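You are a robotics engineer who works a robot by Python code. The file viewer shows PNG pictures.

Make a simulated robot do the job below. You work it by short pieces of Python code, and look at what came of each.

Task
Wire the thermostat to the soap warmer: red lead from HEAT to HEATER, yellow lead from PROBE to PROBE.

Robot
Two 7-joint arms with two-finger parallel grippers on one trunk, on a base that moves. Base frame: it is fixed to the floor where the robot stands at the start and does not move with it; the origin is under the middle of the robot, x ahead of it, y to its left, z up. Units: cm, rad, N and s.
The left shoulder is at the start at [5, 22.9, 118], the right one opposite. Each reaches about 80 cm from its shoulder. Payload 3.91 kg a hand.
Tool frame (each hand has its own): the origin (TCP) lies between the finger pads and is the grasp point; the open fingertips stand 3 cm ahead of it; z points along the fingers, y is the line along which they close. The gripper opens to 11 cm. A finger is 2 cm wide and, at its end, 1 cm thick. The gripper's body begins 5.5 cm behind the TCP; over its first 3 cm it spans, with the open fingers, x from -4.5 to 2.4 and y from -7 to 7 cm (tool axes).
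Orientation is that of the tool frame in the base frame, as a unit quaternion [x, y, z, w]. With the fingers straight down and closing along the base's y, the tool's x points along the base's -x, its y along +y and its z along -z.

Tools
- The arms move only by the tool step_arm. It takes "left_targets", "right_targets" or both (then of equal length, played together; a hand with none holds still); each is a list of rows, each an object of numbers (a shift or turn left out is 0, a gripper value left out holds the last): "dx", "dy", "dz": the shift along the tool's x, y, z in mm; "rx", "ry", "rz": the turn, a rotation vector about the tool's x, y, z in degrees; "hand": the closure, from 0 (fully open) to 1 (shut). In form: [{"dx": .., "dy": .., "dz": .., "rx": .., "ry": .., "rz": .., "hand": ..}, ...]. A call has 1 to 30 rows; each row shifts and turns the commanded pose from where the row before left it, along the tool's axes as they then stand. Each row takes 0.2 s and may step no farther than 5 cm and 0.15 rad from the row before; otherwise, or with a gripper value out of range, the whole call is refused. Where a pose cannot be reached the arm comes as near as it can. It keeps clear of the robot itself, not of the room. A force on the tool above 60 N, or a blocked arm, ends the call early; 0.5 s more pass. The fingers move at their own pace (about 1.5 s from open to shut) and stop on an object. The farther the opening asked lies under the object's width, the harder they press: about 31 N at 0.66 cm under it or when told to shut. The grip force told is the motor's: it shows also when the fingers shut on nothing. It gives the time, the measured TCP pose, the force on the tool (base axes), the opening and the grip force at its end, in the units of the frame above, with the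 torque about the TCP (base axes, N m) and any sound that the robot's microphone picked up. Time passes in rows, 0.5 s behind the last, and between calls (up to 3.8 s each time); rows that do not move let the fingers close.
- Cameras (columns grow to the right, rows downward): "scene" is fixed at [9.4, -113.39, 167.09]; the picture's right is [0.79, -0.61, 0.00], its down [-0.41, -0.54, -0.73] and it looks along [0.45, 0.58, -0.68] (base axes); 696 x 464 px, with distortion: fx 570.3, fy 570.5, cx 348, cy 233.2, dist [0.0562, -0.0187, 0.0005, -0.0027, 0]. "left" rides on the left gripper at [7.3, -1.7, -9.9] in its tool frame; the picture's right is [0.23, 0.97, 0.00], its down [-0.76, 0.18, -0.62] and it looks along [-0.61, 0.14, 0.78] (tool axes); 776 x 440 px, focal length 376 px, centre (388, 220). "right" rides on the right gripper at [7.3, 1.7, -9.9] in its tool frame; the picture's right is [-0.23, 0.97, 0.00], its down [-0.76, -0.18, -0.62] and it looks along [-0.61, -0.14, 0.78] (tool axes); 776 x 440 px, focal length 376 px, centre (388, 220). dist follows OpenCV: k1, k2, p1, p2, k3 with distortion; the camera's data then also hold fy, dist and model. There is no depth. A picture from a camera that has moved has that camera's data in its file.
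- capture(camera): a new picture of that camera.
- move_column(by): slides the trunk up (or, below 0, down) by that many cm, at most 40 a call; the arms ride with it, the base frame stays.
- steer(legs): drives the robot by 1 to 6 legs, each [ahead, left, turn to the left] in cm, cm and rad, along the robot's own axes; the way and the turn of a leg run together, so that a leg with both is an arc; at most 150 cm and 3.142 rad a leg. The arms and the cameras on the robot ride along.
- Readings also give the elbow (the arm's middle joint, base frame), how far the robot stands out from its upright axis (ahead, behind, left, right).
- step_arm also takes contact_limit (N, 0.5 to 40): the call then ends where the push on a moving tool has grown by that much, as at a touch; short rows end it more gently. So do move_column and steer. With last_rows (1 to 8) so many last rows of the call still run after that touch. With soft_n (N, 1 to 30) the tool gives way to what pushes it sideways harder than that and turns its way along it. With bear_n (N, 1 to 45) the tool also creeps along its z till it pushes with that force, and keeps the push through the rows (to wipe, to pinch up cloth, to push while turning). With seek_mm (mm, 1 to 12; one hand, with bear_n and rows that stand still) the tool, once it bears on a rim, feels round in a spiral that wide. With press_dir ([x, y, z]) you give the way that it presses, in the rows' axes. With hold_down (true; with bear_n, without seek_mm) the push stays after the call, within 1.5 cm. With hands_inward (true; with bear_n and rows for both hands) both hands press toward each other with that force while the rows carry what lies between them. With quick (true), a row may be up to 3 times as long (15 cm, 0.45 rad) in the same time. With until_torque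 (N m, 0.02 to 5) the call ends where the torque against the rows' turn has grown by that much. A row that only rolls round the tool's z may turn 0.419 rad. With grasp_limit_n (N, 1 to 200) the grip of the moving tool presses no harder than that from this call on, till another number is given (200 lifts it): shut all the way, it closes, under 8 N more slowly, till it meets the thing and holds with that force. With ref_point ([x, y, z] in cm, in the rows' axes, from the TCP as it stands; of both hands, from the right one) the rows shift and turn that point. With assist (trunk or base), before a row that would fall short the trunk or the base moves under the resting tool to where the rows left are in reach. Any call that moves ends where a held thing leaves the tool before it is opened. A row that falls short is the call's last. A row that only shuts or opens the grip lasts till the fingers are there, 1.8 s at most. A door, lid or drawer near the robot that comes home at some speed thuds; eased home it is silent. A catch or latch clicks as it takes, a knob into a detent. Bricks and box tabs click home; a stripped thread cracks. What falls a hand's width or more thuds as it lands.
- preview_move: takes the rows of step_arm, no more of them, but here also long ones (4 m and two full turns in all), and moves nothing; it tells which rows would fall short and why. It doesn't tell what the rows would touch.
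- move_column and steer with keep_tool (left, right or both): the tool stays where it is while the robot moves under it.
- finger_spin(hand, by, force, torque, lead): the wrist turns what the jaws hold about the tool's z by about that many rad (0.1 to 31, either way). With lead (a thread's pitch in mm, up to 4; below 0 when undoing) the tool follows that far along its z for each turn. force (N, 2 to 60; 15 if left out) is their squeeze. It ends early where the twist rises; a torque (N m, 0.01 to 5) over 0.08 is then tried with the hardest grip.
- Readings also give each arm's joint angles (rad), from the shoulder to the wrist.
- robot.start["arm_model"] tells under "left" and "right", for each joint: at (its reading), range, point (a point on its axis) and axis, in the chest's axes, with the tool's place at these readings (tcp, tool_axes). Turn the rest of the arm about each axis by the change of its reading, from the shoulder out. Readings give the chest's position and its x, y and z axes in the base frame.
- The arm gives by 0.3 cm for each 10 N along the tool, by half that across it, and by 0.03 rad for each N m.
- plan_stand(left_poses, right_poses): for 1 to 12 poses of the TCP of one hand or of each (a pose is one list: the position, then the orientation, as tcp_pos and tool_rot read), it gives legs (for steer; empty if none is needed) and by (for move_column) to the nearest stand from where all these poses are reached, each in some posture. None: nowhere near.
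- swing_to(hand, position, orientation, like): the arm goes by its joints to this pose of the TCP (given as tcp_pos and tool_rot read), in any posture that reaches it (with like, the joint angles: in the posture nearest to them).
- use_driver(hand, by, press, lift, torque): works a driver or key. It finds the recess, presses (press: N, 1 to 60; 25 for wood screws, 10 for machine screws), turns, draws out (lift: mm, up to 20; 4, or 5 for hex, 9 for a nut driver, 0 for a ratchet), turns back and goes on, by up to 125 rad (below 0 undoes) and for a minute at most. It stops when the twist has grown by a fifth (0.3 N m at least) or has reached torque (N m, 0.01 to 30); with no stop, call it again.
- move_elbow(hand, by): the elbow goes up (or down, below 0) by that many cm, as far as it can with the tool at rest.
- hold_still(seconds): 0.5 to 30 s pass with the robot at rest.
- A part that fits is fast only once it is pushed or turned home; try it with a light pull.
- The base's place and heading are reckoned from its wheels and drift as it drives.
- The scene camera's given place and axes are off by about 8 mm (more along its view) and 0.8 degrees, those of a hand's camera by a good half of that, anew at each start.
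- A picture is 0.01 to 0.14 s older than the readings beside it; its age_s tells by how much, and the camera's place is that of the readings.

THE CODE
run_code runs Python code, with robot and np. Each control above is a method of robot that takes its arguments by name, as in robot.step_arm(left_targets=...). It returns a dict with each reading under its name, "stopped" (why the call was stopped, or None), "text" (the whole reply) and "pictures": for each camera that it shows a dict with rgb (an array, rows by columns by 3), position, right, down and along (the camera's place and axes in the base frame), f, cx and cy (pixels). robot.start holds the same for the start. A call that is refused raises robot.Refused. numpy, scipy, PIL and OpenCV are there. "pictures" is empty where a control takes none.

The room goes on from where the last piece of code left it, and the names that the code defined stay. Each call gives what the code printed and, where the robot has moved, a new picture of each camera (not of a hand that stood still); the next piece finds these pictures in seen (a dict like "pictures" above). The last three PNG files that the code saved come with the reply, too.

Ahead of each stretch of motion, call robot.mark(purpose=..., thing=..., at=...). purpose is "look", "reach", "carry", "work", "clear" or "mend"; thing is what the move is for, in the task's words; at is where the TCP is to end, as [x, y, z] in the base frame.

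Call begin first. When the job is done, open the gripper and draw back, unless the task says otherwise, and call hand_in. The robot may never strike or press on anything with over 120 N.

Request:
begin()

```text
The code runs in /workdir/runs/start0.
time_s: 0.0
left_tcp_pos: [41.61, -1.35, 123.21]
left_tool_rot: [0.0, 1.0, 0.001, 0.0]
left_ft_force: [0.5, -0.9, -0.4]
left_wrist_torque: [-0.03, 0.0, 0.0]
left_opening: 10.99
left_grip_force: 0.1
left_joint angles: [2.152, 0.157, -1.567, 1.349, 2.117, -1.778, 1.251]
left_elbow: [30.97, 25.73, 135.16]
right_tcp_pos: [29.76, -37.62, 117.04]
right_tool_rot: [-0.001, 1.0, -0.001, 0.0]
right_ft_force: [-0.9, -1.3, -0.1]
right_wrist_torque: [-0.02, -0.04, 0.02]
right_opening: 10.97
right_grip_force: 0.1
right_joint angles: [-0.052, 1.737, 0.609, 2.094, -1.126, 1.95, -2.477]
right_elbow: [7.13, -53.39, 124.15]
trunk travel left (down, up): [-40.0, 10.3]
robot x, y, heading: [0.2, 0.1, -0.004]
stands out: [46.1, 29.5, 31.5, 59.9]
chest position: [-0.04, 0.01, 118.05]
chest axes: [[1.0, 0.0, 0.0], [0.0, 1.0, 0.0], [0.0, 0.0, 1.0]]
at 0 s; pictures: scene, right, left
```

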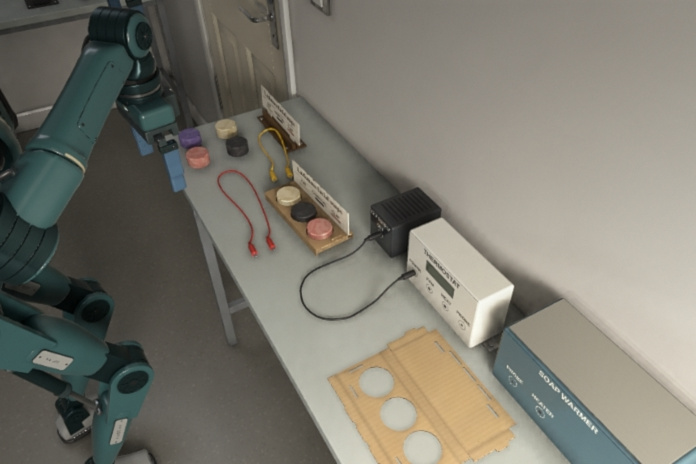

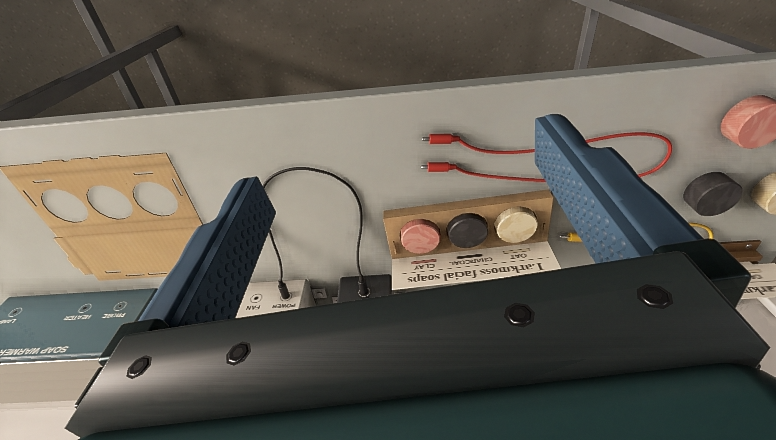

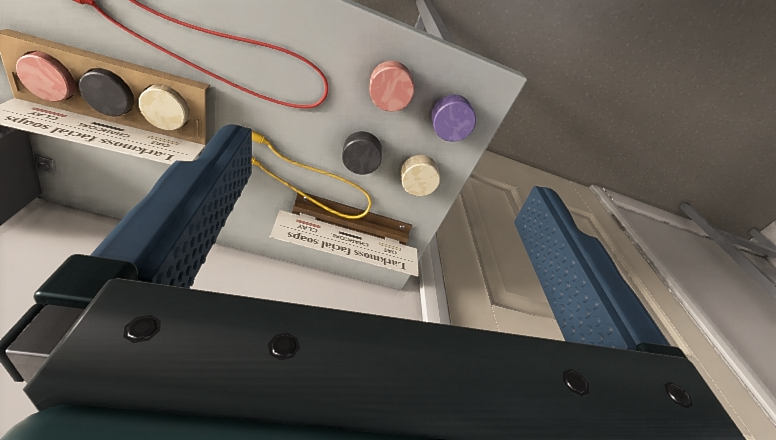

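```python
from PIL import Image
import cv2, os
S=robot.start
print(S.keys())
for k,v in S['pictures'].items():
    print(k,{a:(b if a!='rgb' else b.shape) for a,b in v.items()})
print(S['arm_model'])
def save(name,im,box=None,s=3):
    if box: im=im[box[1]:box[3],box[0]:box[2]]
    im=cv2.resize(np.ascontiguousarray(im),None,fx=s,fy=s,interpolation=cv2.INTER_CUBIC)
    Image.fromarray(im).save(name)
P0=S['pictures']
save('a.png',P0['scene']['rgb'],(340,170,696,464),4)
save('b.png',P0['scene']['rgb'],(160,70,400,290),5)
save('c.png',P0['right']['rgb'],(0,120,480,400),3)
print(os.getcwd())
```

```text
dict_keys(['stopped', 'text', 'time_s', 'left_tcp_pos', 'left_tool_rot', 'left_ft_force', 'left_wrist_torque', 'left_opening', 'left_grip_force', 'left_joint angles', 'left_elbow', 'right_tcp_pos', 'right_tool_rot', 'right_ft_force', 'right_wrist_torque', 'right_opening', 'right_grip_force', 'right_joint angles', 'right_elbow', 'trunk travel left (down, up)', 'robot x, y, heading', 'stands out', 'chest position', 'chest axes', 'pictures', 'arm_model'])
scene {'position': array([   9.4 , -113.39,  167.09]), 'right': array([ 0.7941, -0.6078,  0.    ]), 'down': array([-0.4124, -0.5389, -0.7345]), 'along': array([ 0.4464,  0.5833, -0.6786]), 'f': 570.3, 'cx': 348.0, 'cy': 233.2, 'fy': 570.5, 'dist': array([ 0.0562, -0.0187,  0.0005, -0.0027,  0.    ]), 'model': 'radial', 'age_s': 0.02, 'rgb': (464, 696, 3)}
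right {'position': array([ 22.48, -35.9 , 126.9 ]), 'right': array([ 0.228 ,  0.9737, -0.0012]), 'down': array([ 0.7616, -0.1776,  0.6232]), 'along': array([ 0.6066, -0.143 , -0.782 ]), 'f': 375.7, 'cx': 388.0, 'cy': 220.0, 'age_s': 0.029, 'rgb': (440, 776, 3)}
left {'position': array([ 34.38,  -3.06, 133.1 ]), 'right': array([-0.228 ,  0.9737, -0.0015]), 'down': array([0.7611, 0.1792, 0.6234]), 'along': array([ 0.6072,  0.141 , -0.7819]), 'f': 375.7, 'cx': 388.0, 'cy': 220.0, 'age_s': 0.039, 'rgb': (440, 776, 3)}
{'left': {'at': [2.15182, 0.15725, -1.56661, 1.34844, 2.11778, -1.77884, 1.25175], 'range': [[-1.15192, 2.96706], [-0.40143, 2.56563], [-2.56563, 2.56563], [0.03491, 2.51327], [-2.86234, 2.86234], [-2.00713, 2.00713], [-3.00197, 3.00197]], 'point': [[5.0, 16.46, 0.0], [5.0, 22.9, 0.0], [12.68, 24.36, 5.04], [30.85, 25.78, 16.99], [35.36, 17.6, 19.99], [41.63, -1.35, 24.21], [41.63, -1.35, 18.71]], 'axis': [[0.0, -1.0, 0.0], [-0.5489, 0.0, 0.8359], [-0.8256, -0.1566, -0.5421], [0.5494, -0.0041, -0.8355], [-0.3074, 0.9288, -0.2067], [-0.9493, -0.3143, -0.0002], [-0.0003, 0.0001, 1.0]], 'slides': [False, False, False, False, False, False, False], 'tcp': [41.63, -1.35, 5.21], 'tool_axes': [[-1.0, -0.0007, -0.0003], [-0.0007, 1.0, -0.0001], [0.0003, -0.0001, -1.0]]}, 'right': {'at': [-0.05236, 1.73643, 0.60825, 2.09352, -1.12486, 1.94953, -2.47627], 'range': [[-1.15192, 2.96706], [-0.40143, 2.56563], [-2.56563, 2.56563], [0.03491, 2.51327], [-2.86234, 2.86234], [-2.00713, 2.00713], [-3.00197, 3.00197]], 'point': [[5.0, -16.46, 0.0], [5.0, -22.9, 0.0], [5.08, -32.07, 1.53], [6.97, -53.29, 6.14], [14.85, -49.39, 10.48], [29.77, -37.68, 17.99], [29.77, -37.69, 12.49]], 'axis': [[0.0, -1.0, 0.0], [-0.9986, 0.0, 0.0524], [0.0086, -0.9863, 0.1647], [-0.5282, 0.1353, 0.8382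], [0.7313, 0.5741, 0.3682], [-0.617, 0.7869, -0.0014], [-0.0004, -0.0022, -1.0]], 'slides': [False, False, False, False, False, False, False], 'tcp': [29.76, -37.72, -1.01], 'tool_axes': [[-1.0, 0.0003, 0.0004], [0.0003, 1.0, -0.0022], [-0.0004, -0.0022, -1.0]]}}
/workdir/runs/start0
at 0 s; pictures: a.png, b.png, c.png
```

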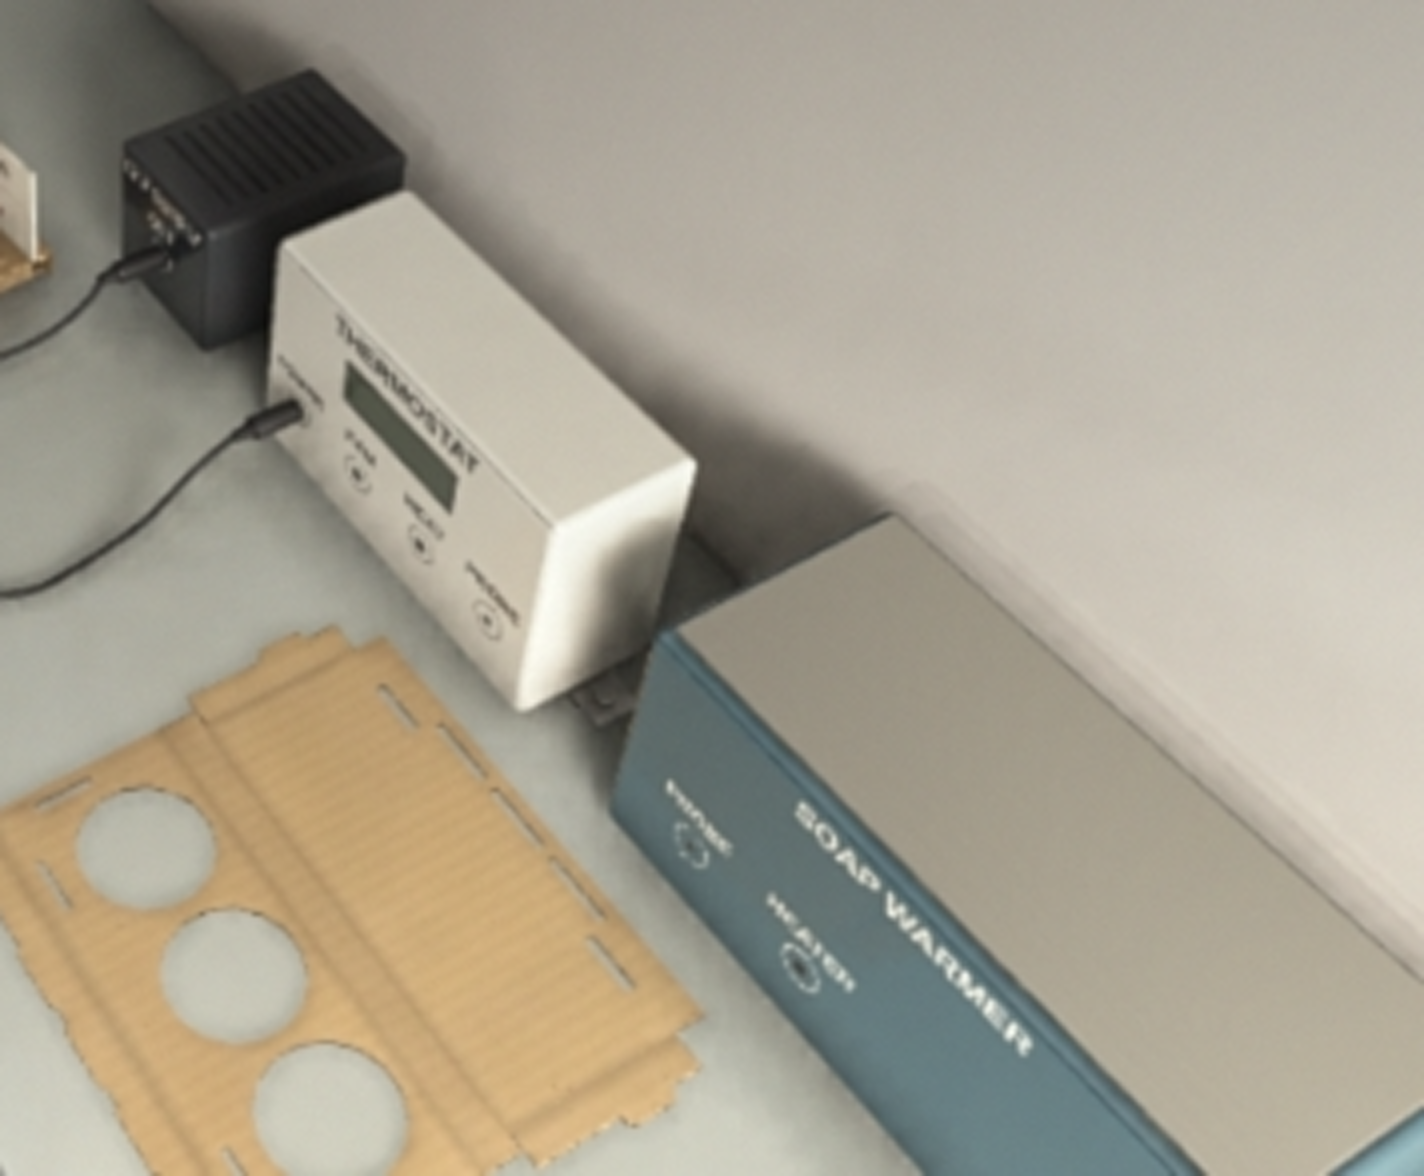

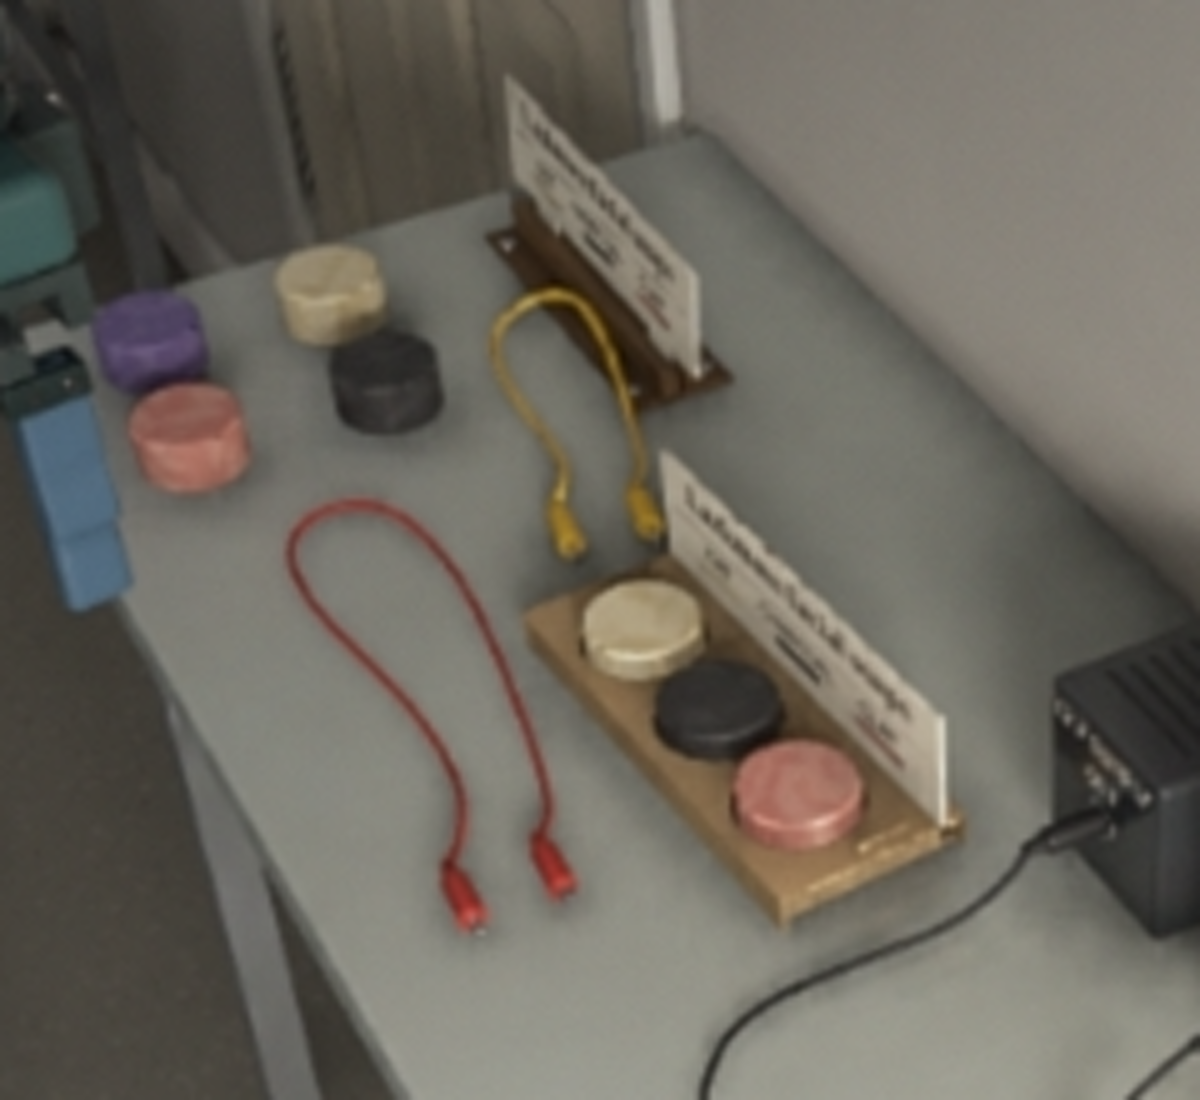

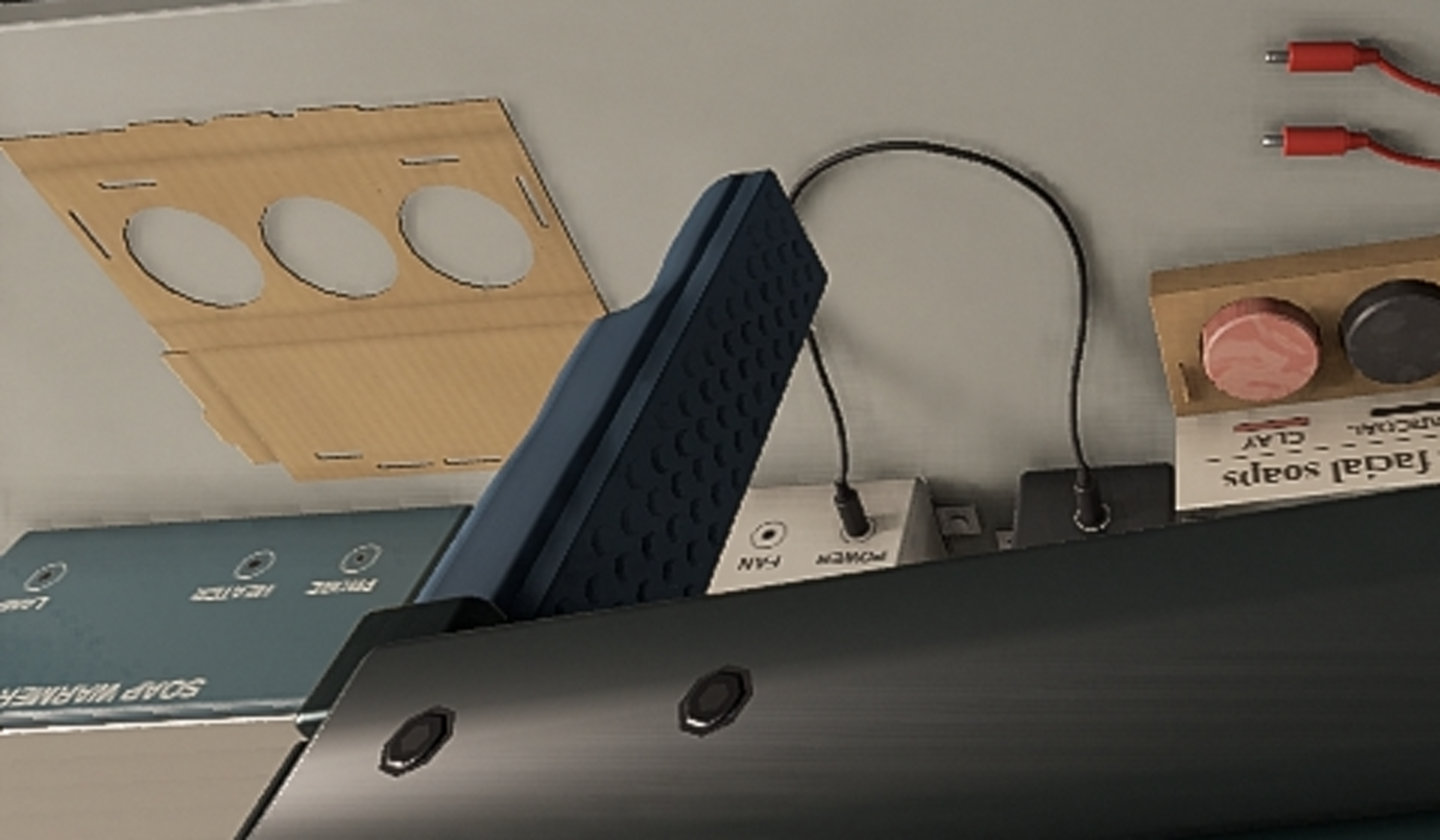

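```python
from scipy.spatial.transform import Rotation as Rot
def ray(c,u,v):
    if 'dist' in c:
        K=np.array([[c['f'],0,c['cx']],[0,c['fy'],c['cy']],[0,0,1]])
        x,y=cv2.undistortPoints(np.array([[[u,v]]],float),K,np.array(c['dist']))[0,0]
    else: x,y=(u-c['cx'])/c['f'],(v-c['cy'])/c['f']
    d=x*np.array(c['right'])+y*np.array(c['down'])+np.array(c['along'])
    return np.array(c['position'],float),d/np.linalg.norm(d)
def proj(c,p):
    q=np.array(p,float)-c['position']
    X=np.array([q@c['right'],q@c['down'],q@c['along']])
    if 'dist' in c:
        K=np.array([[c['f'],0,c['cx']],[0,c['fy'],c['cy']],[0,0,1]])
        return cv2.projectPoints(X[None],np.zeros(3),np.zeros(3),K,np.array(c['dist']))[0][0,0]
    return np.array([c['cx']+c['f']*X[0]/X[2],c['cy']+c['f']*X[1]/X[2]])
def tri(*obs):
    A=np.zeros((3,3));b=np.zeros(3);rs=[]
    for c,u,v in obs:
        o,d=ray(c,u,v);M=np.eye(3)-np.outer(d,d);A+=M;b+=M@o;rs.append((o,M))
    p=np.linalg.solve(A,b)
    return p.round(2),[round(float(np.linalg.norm(M@(p-o))),2) for o,M in rs]
def onz(c,u,v,z):
    o,d=ray(c,u,v);return (o+d*(z-o[2])/d[2]).round(2)
def grid(name,im,box,s=6,step=10):
    x0,y0,x1,y1=box
    a=cv2.resize(np.ascontiguousarray(im[y0:y1,x0:x1]),None,fx=s,fy=s,interpolation=cv2.INTER_CUBIC)
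    for x in range((x0//step+1)*step,x1,step):
        X=int((x-x0+.5)*s);cv2.line(a,(X,0),(X,8),(255,255,0),1);cv2.putText(a,str(x),(X-12,20),0,.35,(255,255,0),1)
    for y in range((y0//step+1)*step,y1,step):
        Y=int((y-y0+.5)*s);cv2.line(a,(0,Y),(8,Y),(255,255,0),1);cv2.putText(a,str(y),(10,Y+4),0,.35,(255,255,0),1)
    Image.fromarray(a).save(name)
grid('a.png',P0['right']['rgb'],(400,90,776,290),4)
grid('b.png',P0['left']['rgb'],(0,0,440,290),3,20)
sc,rc,lc=P0['scene'],P0['right'],P0['left']
def S4(x,y): return (sc,340+(x+.5)/4-.5,170+(y+.5)/4-.5)
def S5(x,y): return (sc,160+(x+.5)/5-.5,70+(y+.5)/5-.5)
def R3(x,y): return (rc,(x+.5)/3-.5,120+(y+.5)/3-.5)
print('FAN',tri(S4(358,473),R3(768,534)))
print('W probe',tri(S4(692,846),R3(360,558)))
print('W heater',tri(S4(801,967),R3(254,564)))
print('red tip near',tri(S5(480,932),R3(1268,57)))
print('red tip far',tri(S5(567,900),R3(1265,141)))
print('hole1',tri(S4(146,848),R3(466,236)))
print('hole2',tri(S4(234,975),R3(329,247)))
print('hole3',tri(S4(330,1108),R3(194,256)))
print('pink',tri(S5(798,785),R3(1260,355),(lc,42,77)))
print('pink2',tri(S5(188,415),(rc,752,121),(lc,392,85)))
```

```text
FAN (array([ 63.46, -66.87,  88.41]), [0.47, 0.47])
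W probe (array([ 60.3 , -89.09,  88.46]), [0.5, 0.5])
W heater (array([ 59.45, -94.99,  88.49]), [0.53, 0.53])
red tip near (array([ 44.21, -36.6 ,  84.55]), [0.33, 0.33])
red tip far (array([ 47.92, -37.39,  84.79]), [0.31, 0.31])
hole1 (array([ 44.84, -74.22,  84.56]), [0.48, 0.48])
hole2 (array([ 43.93, -80.76,  84.61]), [0.49, 0.49])
hole3 (array([ 43.01, -87.12,  84.78]), [0.62, 0.62])
pink (array([ 57.91, -39.76,  87.39]), [0.33, 0.52, 0.25])
pink2 (array([50.1 ,  0.97, 86.18]), [0.81, 0.58, 0.25])
at 0 s; pictures: a.png, b.png
```

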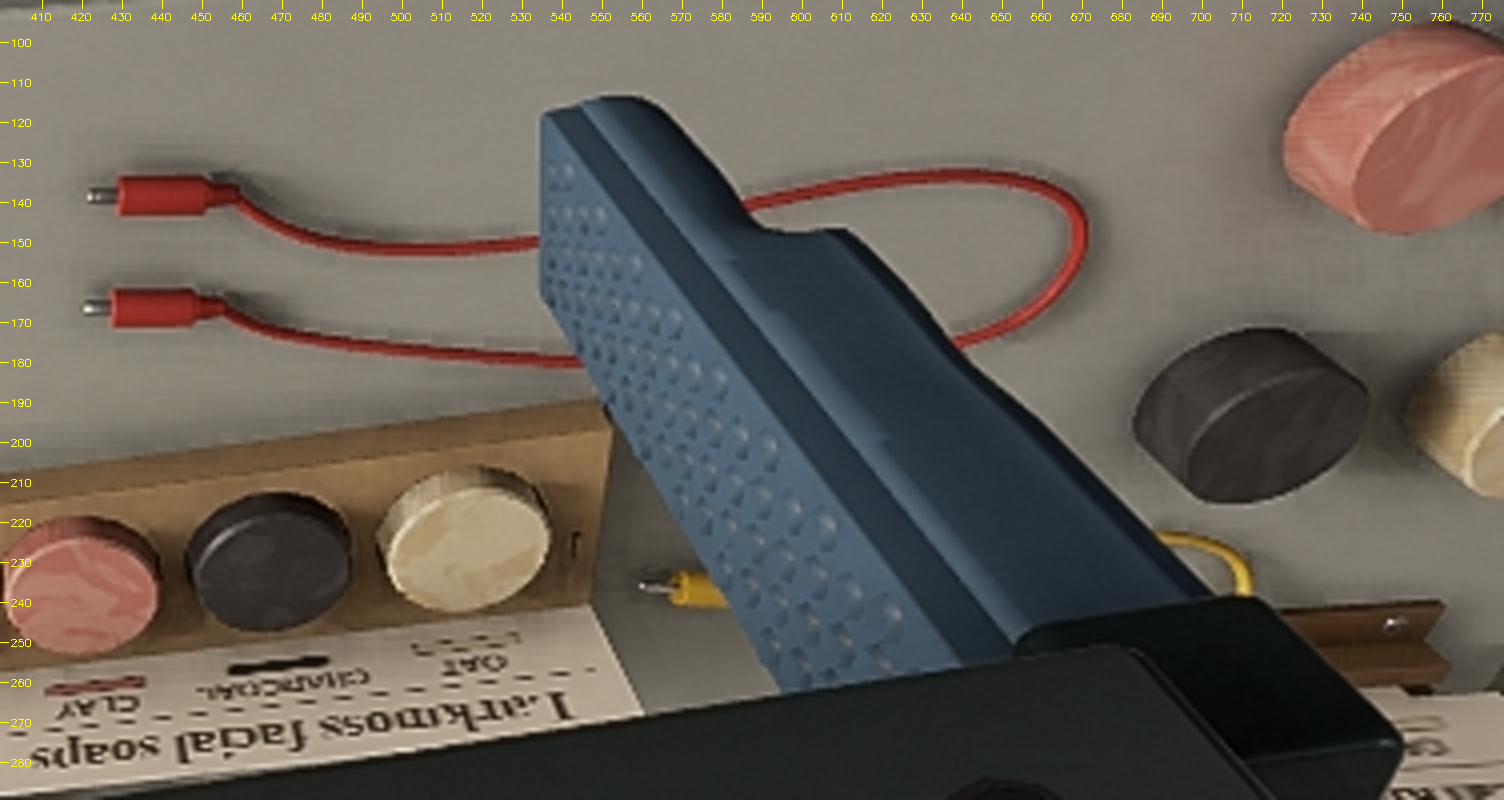

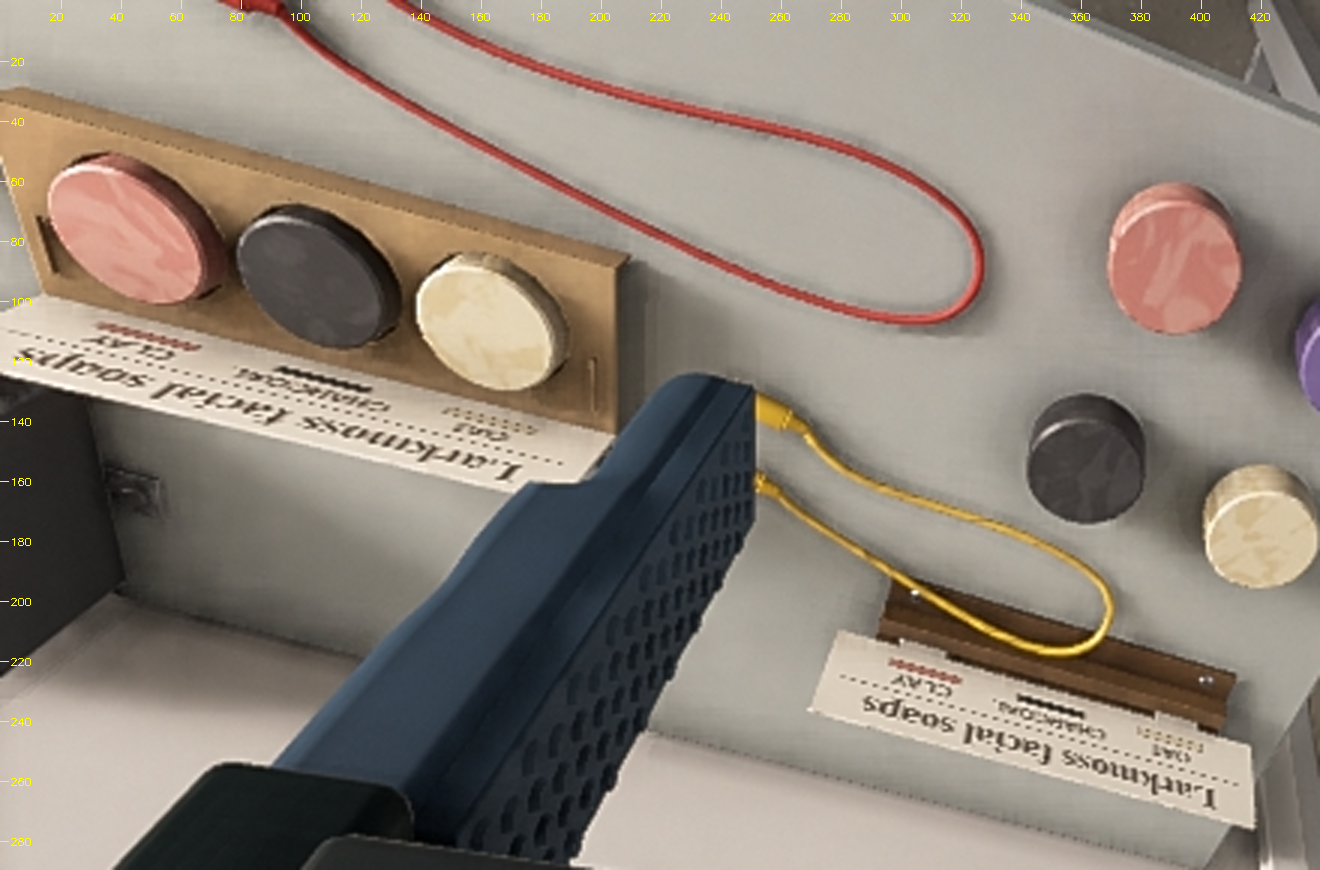

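```python
def RA(x,y): return (rc,400+(x+.5)/4-.5,90+(y+.5)/4-.5)
def LB(x,y): return (lc,(x+.5)/3-.5,(y+.5)/3-.5)
Z=84.3
print('table edge', [onz(rc,u,v,Z) for u,v in [(0,128),(388,94),(776,58)]], onz(lc,525,78,Z), onz(sc,180,186,Z), onz(sc,336,462,Z))
print('wall base', onz(*LB(650,732),Z),onz(*LB(120,590),Z),onz(*S5(700,135),Z))
print('red1',[onz(*RA(x,y),Z+.5) for x,y in [(87,196),(119,196),(206,195),(238,196)]])
print('red2',[onz(*RA(x,y),Z+.5) for x,y in [(83,307),(111,307),(194,307),(226,308)]])
print('red loop',tri(RA(1080,235),LB(980,265)), tri(RA(1080,235),LB(980,265),S5(350,505)))
print('yel1',[onz(*RA(x,y),Z+.5) for x,y in [(640,586),(672,588)]],[onz(*LB(x,y),Z+.5) for x,y in [(785,416),(806,425)]])
print('yel2',[onz(*LB(x,y),Z+.5) for x,y in [(758,481),(778,490)]])
print('yel scene',[onz(*S5(x,y),Z+.5) for x,y in [(577,562),(572,547),(560,510),(660,548),(652,530),(640,492)]])
print('yel tri',tri(RA(672,588),S5(573,548)),tri(LB(785,416),S5(560,510)),tri(LB(758,481),S5(640,492)))
print('yel loop',tri(LB(1105,625),S5(545,293)))
print('display corners',tri(R3(1152,298),S5(780,905),LB(5,100)),tri(RA(613,430),LB(620,268),S5(527,615)))
print('sign top',tri(S5(662,452),LB(560,505)))
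for n,p in dict(T_bl=S4(520,712),T_fl=S4(268,440),W_bl=S4(612,808),W_b2=S4(920,1172)).items(): print(n,onz(*p,Z))
def onplane(c,u,v,p0,n):
    o,d=ray(c,u,v);return (o+d*((np.array(p0)-o)@n)/(d@n)).round(2)
th=np.radians(-8);nrm=np.array([np.cos(th),np.sin(th),0])
for n,p in dict(POWER=S4(296,412),FAN=S4(358,473),HEAT=S4(420,546),PROBE=S4(487,621),tl=S4(280,243),tr=S4(555,527),br=S4(520,712)).items(): print(n,onplane(*p,[63.46,-66.87,88.4],nrm))
for n,p in dict(PROBE=S4(692,846),HEATER=S4(801,967),tl=S4(662,632),bl=S4(612,808)).items(): print(n,onplane(*p,[60.3,-89.09,88.4],nrm))
print('LAMP',onplane(*R3(44,576),[60.3,-89.09,88.4],nrm))
print('black cord',[onz(sc,u,v,Z+.3) for u,v in [(301,290),(310,312),(335,319),(365,308),(320,266)]], onz(*R3(910,145),Z+.3))
def cordlen(c,pts,z):
    p=np.array([onz(*q,z) for q in pts]);return np.linalg.norm(np.diff(p,axis=0),axis=1).sum(),p
print(cordlen(sc,[S5(*p) for p in [(452,865),(463,810),(440,745),(390,685),(330,625),(297,580),(293,545),(320,515),(360,505),(405,522),(450,570),(490,645),(525,725),(548,800),(543,835)]],Z+.2)[0])
print(cordlen(sc,[LB(*p) for p in [(806,425),(835,462),(890,492),(980,522),(1060,555),(1100,585),(1110,615),(1090,645),(1055,653),(1000,637),(920,592),(850,545),(778,490)]],Z+.4))
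```

```text
table edge [array([ 30.91, -86.34,  84.3 ]), array([ 37.58, -39.49,  84.3 ]), array([43.28,  2.13, 84.3 ])] [45.71 17.47 84.3 ] [42.63 -5.53 84.3 ] [ 32.12 -80.84  84.3 ]
wall base [ 84.32 -22.31  84.3 ] [ 80.26 -49.08  84.3 ] [87.98 12.13 84.3 ]
red1 [array([ 43.68, -36.73,  84.8 ]), array([ 43.91, -35.78,  84.8 ]), array([ 44.48, -33.18,  84.8 ]), array([ 44.73, -32.24,  84.8 ])]
red2 [array([ 47.49, -37.53,  84.8 ]), array([ 47.7 , -36.65,  84.8 ]), array([ 48.31, -34.06,  84.8 ]), array([ 48.58, -33.06,  84.8 ])]
red loop (array([52.34, -6.91, 84.74]), [0.27, 0.27]) (array([53.46, -6.81, 83.96]), [0.97, 0.59, 1.33])
yel1 [array([ 63.89, -19.51,  84.8 ]), array([ 64.26, -18.35,  84.8 ])] [array([ 61.7 , -14.98,  84.8 ]), array([ 61.95, -14.01,  84.8 ])]
yel2 [array([ 65.52, -16.18,  84.8 ]), array([ 65.81, -15.22,  84.8 ])]
yel scene [array([ 60.69, -18.16,  84.8 ]), array([ 61.12, -17.03,  84.8 ]), array([ 62.22, -14.2 ,  84.8 ]), array([ 64.38, -19.61,  84.8 ]), array([ 64.85, -18.2 ,  84.8 ]), array([ 66.06, -15.3 ,  84.8 ])]
yel tri (array([ 59.79, -20.26,  88.25]), [0.78, 0.78]) (array([ 61.67, -14.89,  85.28]), [0.21, 0.21]) (array([ 65.43, -16.07,  85.33]), [0.21, 0.21])
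yel loop (array([70.94,  1.99, 84.85]), [0.6, 0.6])
display corners (array([ 54.21, -43.96,  86.04]), [0.27, 0.13, 0.15]) (array([ 55.76, -21.4 ,  85.94]), [0.38, 0.18, 0.32])
sign top (array([ 63.56, -22.15,  92.27]), [0.17, 0.17])
T_bl [ 62.86 -78.65  84.3 ]
T_fl [ 64.85 -59.9   84.3 ]
W_bl [ 62.36 -84.39  84.3 ]
W_b2 [  59.59 -101.77   84.3 ]
POWER [ 64.11 -62.24  88.74]
FAN [ 63.43 -67.11  89.26]
HEAT [ 62.77 -71.8   89.06]
PROBE [ 62.1  -76.52  89.07]
tl [ 64.46 -59.77  97.53]
tr [ 61.76 -78.96  97.74]
br [ 61.7  -79.4   86.09]
PROBE [ 60.28 -89.21  89.39]
HEATER [ 59.46 -95.07  89.44]
tl [ 60.86 -85.13  98.12]
bl [ 60.84 -85.22  86.67]
LAMP [  57.68 -107.75   87.78]
black cord [array([ 46.73, -49.77,  84.6 ]), array([ 45.02, -55.28,  84.6 ]), array([ 47.72, -59.42,  84.6 ]), array([ 53.7 , -60.73,  84.6 ]), array([ 53.32, -46.77,  84.6 ])] [ 44.39 -52.41  84.6 ]
56.00813120194655
(np.float64(39.7474416604275), array([[ 62.  , -14.03,  84.7 ],
       [ 63.67, -12.6 ,  84.7 ],
       [ 64.73,  -9.89,  84.7 ],
       [ 65.43,  -5.37,  84.7 ],
       [ 66.45,  -1.13,  84.7 ],
       [ 67.81,   1.21,  84.7 ],
       [ 69.59,   2.11,  84.7 ],
       [ 71.82,   1.45,  84.7 ],
       [ 72.8 ,  -0.31,  84.7 ],
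       [ 72.39,  -3.39,  84.7 ],
       [ 70.41,  -7.88,  84.7 ],
       [ 68.3 , -11.62,  84.7 ],
       [ 65.88, -15.24,  84.7 ]]))
at 0 s; pictures: none, as the robot has not moved
```

```python
def pose(r,h): return np.array(r[h+'_tcp_pos'],float),Rot.from_quat(r[h+'_tool_rot']).as_matrix()
def cam_in_tool(c,p,R):
    d=dict(c);d['position']=R.T@(c['position']-p)
    for k in('right','down','along'): d[k]=R.T@c[k]
    return d
ct={h:cam_in_tool(P0[h],*pose(S,h)) for h in('left','right')}
for h in ct: print(h,{k:np.round(ct[h][k],4) for k in('position','right','down','along')})
ey=np.array([0,1.,0])
print([onplane(ct['right'],u,v,[0,5.5,0],ey) for u,v in [(535,118),(535,163),(597,263),(640,255)]])
print([onplane(ct['right'],u,v,[0,-5.5,0],ey) for u,v in [(257,177),(276,213),(236,318),(176,325)]])
print([onplane(ct['left'],u,v,[0,-5.5,0],ey) for u,v in [(251,129),(251,173)]])
print([onplane(ct['left'],u,v,[0,5.5,0],ey) for u,v in [(533,187),(515,221)]])
print('floor',[onz(rc,u,v,0) for u,v in [(180,30),(85,0),(135,105),(150,55),(175,103),(590,0),(750,50)]], onz(sc,232,343,0))
print('wheels',onz(sc,75,440,0),onz(sc,150,455,8), [onplane(sc,153,372,[0,y,0],ey) for y in(-10,0,10)])
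g=(255*(P0['right']['rgb']/255.)**0.55).astype(np.uint8)
grid('a.png',g,(0,0,776,150),2,50)
g=(255*(P0['scene']['rgb']/255.)**0.6).astype(np.uint8)
grid('b.png',g,(0,0,360,464),3,20)
grid('c.png',P0['left']['rgb'],(380,0,776,400),3,20)
```

```text
left {'position': array([ 7.23  , -1.6902, -9.8934]), 'right': array([0.228 , 0.9737, 0.0034]), 'down': array([-0.7611,  0.1804, -0.623 ]), 'along': array([-0.6072,  0.1394,  0.7822])}
right {'position': array([ 7.2766,  1.7148, -9.8634]), 'right': array([-2.299e-01,  9.732e-01, -7.000e-04]), 'down': array([-0.7612, -0.1804, -0.6228]), 'along': array([-0.6063, -0.1426,  0.7823])}
[array([0.82, 5.5 , 2.67]), array([-1.  ,  5.5 ,  2.63]), array([-0.95,  5.5 , -2.75]), array([ 0.9 ,  5.5 , -4.31])]
[array([ 0.41, -5.5 ,  3.49]), array([-1.52, -5.5 ,  3.48]), array([-1.53, -5.5 , -2.2 ]), array([ 0.58, -5.5 , -3.95])]
[array([-0.2, -5.5,  3.8]), array([-2.29, -5.5 ,  3.84])]
[array([0.72, 5.5 , 2.18]), array([-0.93,  5.5 ,  2.09])]
floor [array([  33.5 , -104.44,    0.  ]), array([  19.9 , -127.18,    0.  ]), array([  51.2 , -133.08,    0.  ]), array([  37.84, -117.92,    0.  ]), array([  53.73, -119.13,    0.  ]), array([53.8 , 17.68,  0.  ]), array([79.87, 68.41,  0.  ])] [51.63  9.61  0.  ]
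wheels [-3.41  6.94  0.  ] [ 12.34 -16.5    8.  ] [array([ 21.8 , -10.  ,  32.89]), array([23.  ,  0.  , 19.91]), array([24.2 , 10.  ,  6.93])]
at 0 s; pictures: a.png, b.png, c.png
```

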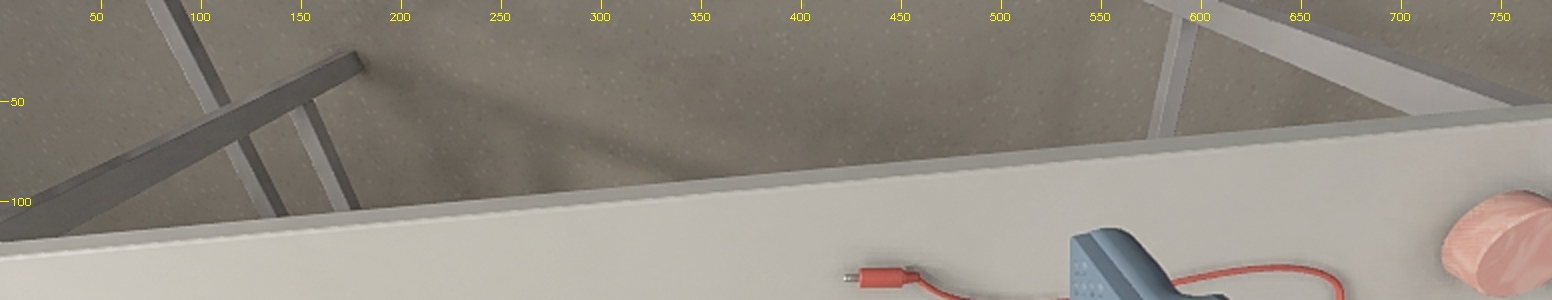

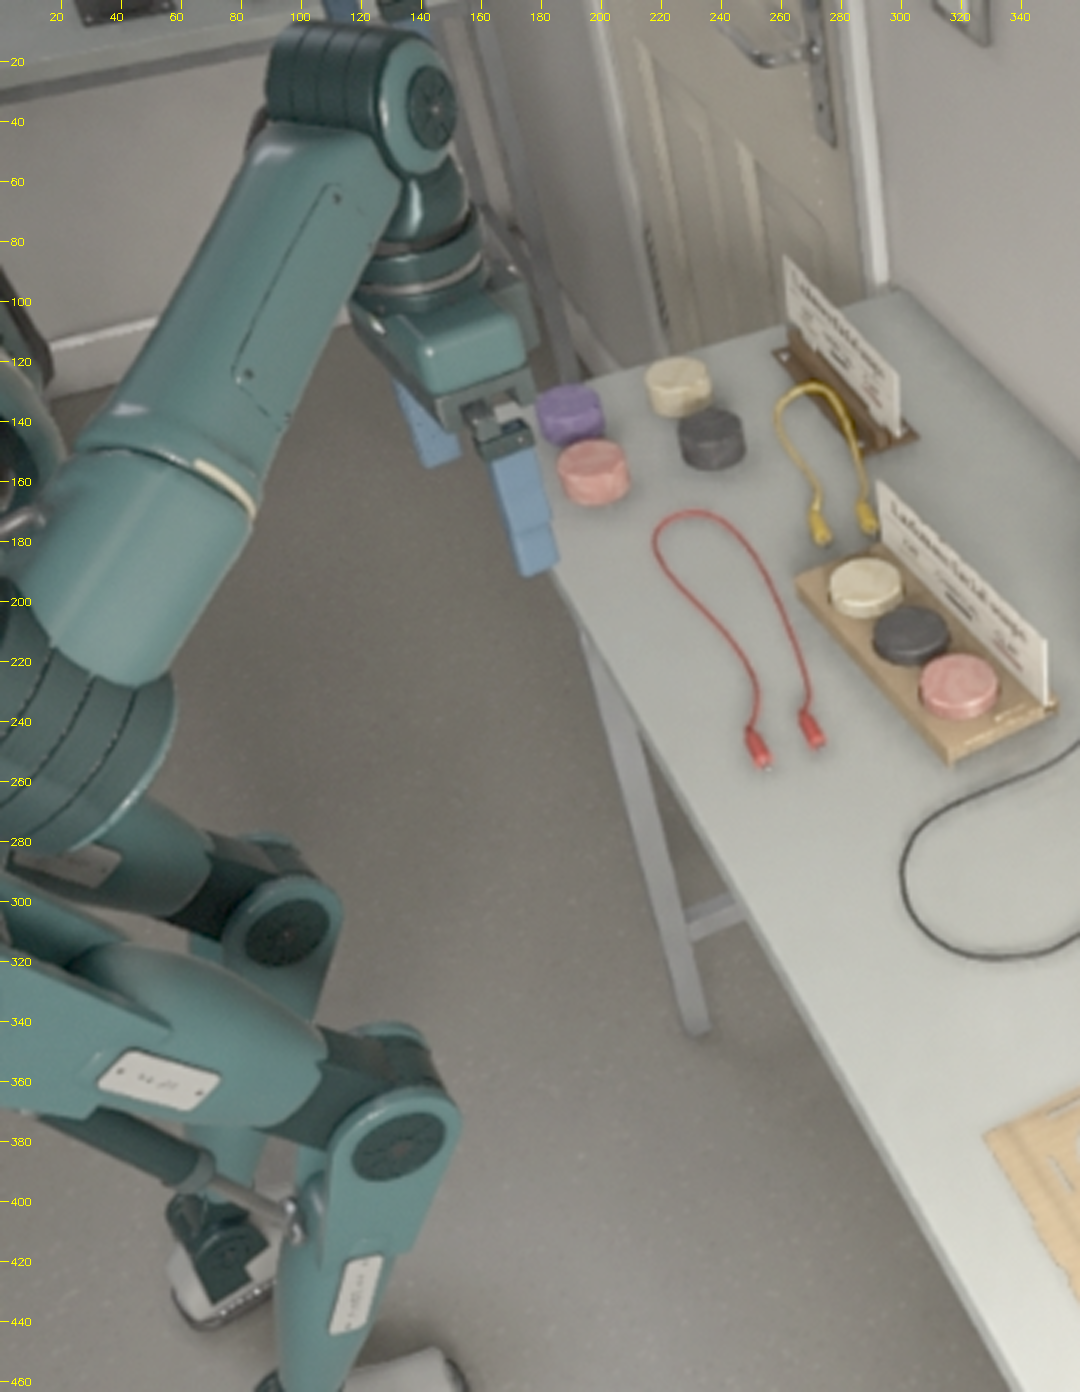

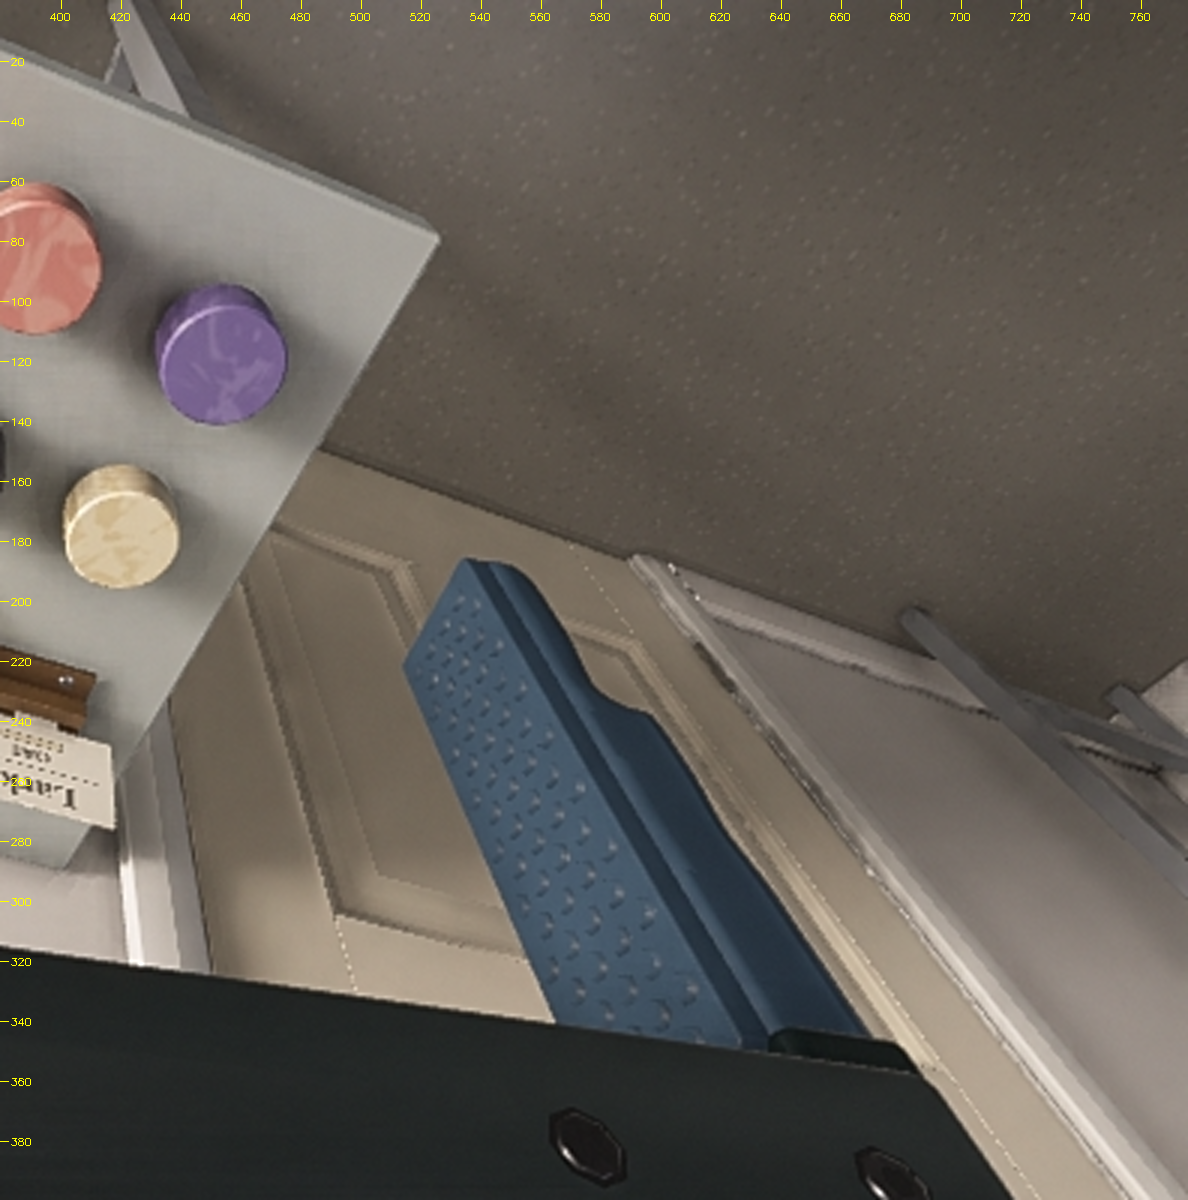

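```python
from scipy.optimize import least_squares
AM=S['arm_model']
def fk(h,q):
    m=AM[h];R=np.eye(3);t=np.zeros(3);pts=[]
    for i in range(7):
        a=np.array(m['axis'][i]);a/=np.linalg.norm(a);p=np.array(m['point'][i])
        pts.append(R@p+t)
        Ri=Rot.from_rotvec(a*(q[i]-m['at'][i])).as_matrix()
        t=R@(p-Ri@p)+t;R=R@Ri
    return R@np.array(m['tcp'])+t,R@np.array(m['tool_axes']).T,np.array(pts)
def Rz(a): return Rot.from_euler('z',a,degrees=True).as_matrix()
def toolR(head,tilt):
    a=np.radians(tilt)
    z=np.array([np.sin(a),0,-np.cos(a)]);x=np.array([-np.cos(a),0,-np.sin(a)])
    return Rz(head)@np.c_[x,[0,1,0],z]
def ik(h,p,R,q0):
    rg=np.array(AM[h]['range']);mid=rg.mean(1);half=(rg[:,1]-rg[:,0])/2
    def f(q):
        a,B,_=fk(h,q)
        return np.r_[a-p,20*Rot.from_matrix(B@R.T).as_rotvec(),0.05*(q-q0),0.15*((q-mid)/half)**5]
    r=least_squares(f,np.clip(q0,rg[:,0]+.01,rg[:,1]-.01),bounds=(rg[:,0],rg[:,1]))
    return r.x,np.linalg.norm(r.fun[:6])
G=np.array([0.5,0,2.5])  # where the plug's axis lies between the pads
def chk(h,base,g,head,q0,zc=118,tilt=30):
    R=toolR(head,tilt);p=np.array(g)-R@G-np.array([base[0],base[1],zc])
    q,e=ik(h,p,R,q0);pts=fk(h,q)[2]+[base[0],base[1],zc]
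    print(h,base,g,'err %.2f'%e,q.round(2),'elbow',pts[3].round(0),'wrist',pts[5].round(0));return q
ql=np.array(S['left_joint angles']);qr=np.array(S['right_joint angles'])
# bench frame (u ahead, v left)
b=(10,-12)
qr=chk('right',b,(48.6,-28,84.8),-94,qr);qr=chk('right',b,(47,-50,90),-94,qr)
ql=chk('left',b,(52.5,-28.3,84.8),-95,ql)
ql=chk('left',b,(52,-14,110),0,ql);qr=chk('right',b,(52,-38,110),0,qr)
b=(10,-62)
ql=chk('left',b,(70,-62.2,88.4),0,ql);qr=chk('right',b,(70,-85.8,88.4),0,qr)
b=(12,0)
qr=chk('right',b,(63,-7.5,84.8),-95,qr);ql=chk('left',b,(67,-7.5,84.8),-96,ql)
b=(10,-62)
ql=chk('left',b,(70,-67,88.4),0,ql);qr=chk('right',b,(70,-79.8,88.4),0,qr)
T8=Rz(-8)
print('sign2',[ (T8.T@tri(a,b_)[0]).round(1) for a,b_ in [(S5(510,75),LB(1253,828)),(S5(700,275),LB(810,710)),(S5(700,372),LB(840,632)),(S5(508,243),LB(1206,681))]])
```

```text
right (10, -12) (48.6, -28, 84.8) err 8.59 [-1.15  2.57  0.77  2.11 -1.61  1.16 -0.1 ] elbow [ 40. -51. 128.] wrist [ 47. -28. 110.]
right (10, -12) (47, -50, 90) err 0.00 [-0.95  2.33  0.43  2.08 -1.73  1.29 -0.39] elbow [ 34. -57. 129.] wrist [ 48. -40. 109.]
left (10, -12) (52.5, -28.3, 84.8) err 0.00 [ 1.29  0.04 -1.67  1.35  1.52 -0.91 -0.4 ] elbow [ 45.  10. 109.] wrist [ 53. -18. 104.]
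left (10, -12) (52, -14, 110) err 0.00 [ 2.11  0.22 -1.72  1.93  1.54 -1.43  1.71] elbow [ 41.  16. 134.] wrist [ 42. -14. 129.]
right (10, -12) (52, -38, 110) err 0.00 [-0.44  2.07  0.72  2.29 -1.55  1.16 -2.05] elbow [ 23. -61. 132.] wrist [ 42. -38. 129.]
left (10, -62) (70, -62.2, 88.4) err 0.00 [ 1.48  0.14 -1.79  1.27  1.03 -1.14  1.32] elbow [ 46. -37. 115.] wrist [ 60. -62. 107.]
right (10, -62) (70, -85.8, 88.4) err 1.63 [-1.15  2.57  0.58  1.63 -1.85  0.51 -1.88] elbow [  40. -101.  127.] wrist [ 59. -87. 108.]
right (12, 0) (63, -7.5, 84.8) err 16.70 [-1.15  2.57  0.86  1.91 -1.57  1.   -0.27] elbow [ 42. -39. 128.] wrist [ 54. -16. 113.]
left (12, 0) (67, -7.5, 84.8) err 0.00 [ 1.2   0.07 -1.36  0.89  1.6  -1.16 -0.98] elbow [ 46.  23. 107.] wrist [ 68.   3. 104.]
left (10, -62) (70, -67, 88.4) err 0.00 [ 1.25  0.   -1.43  1.12  0.74 -1.33  1.17] elbow [ 44. -41. 108.] wrist [ 60. -67. 107.]
right (10, -62) (70, -79.8, 88.4) err 4.42 [-1.15  2.57  0.67  1.72 -1.93  0.56 -1.77] elbow [  40. -101.  127.] wrist [ 57. -84. 109.]
sign2 [array([73.5, 21.8, 92.3]), array([73.5, -1.3, 92.6]), array([73.1, -1.2, 87. ]), array([71. , 18.3, 84.6])]
at 0 s; pictures: none, as the robot has not moved
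```

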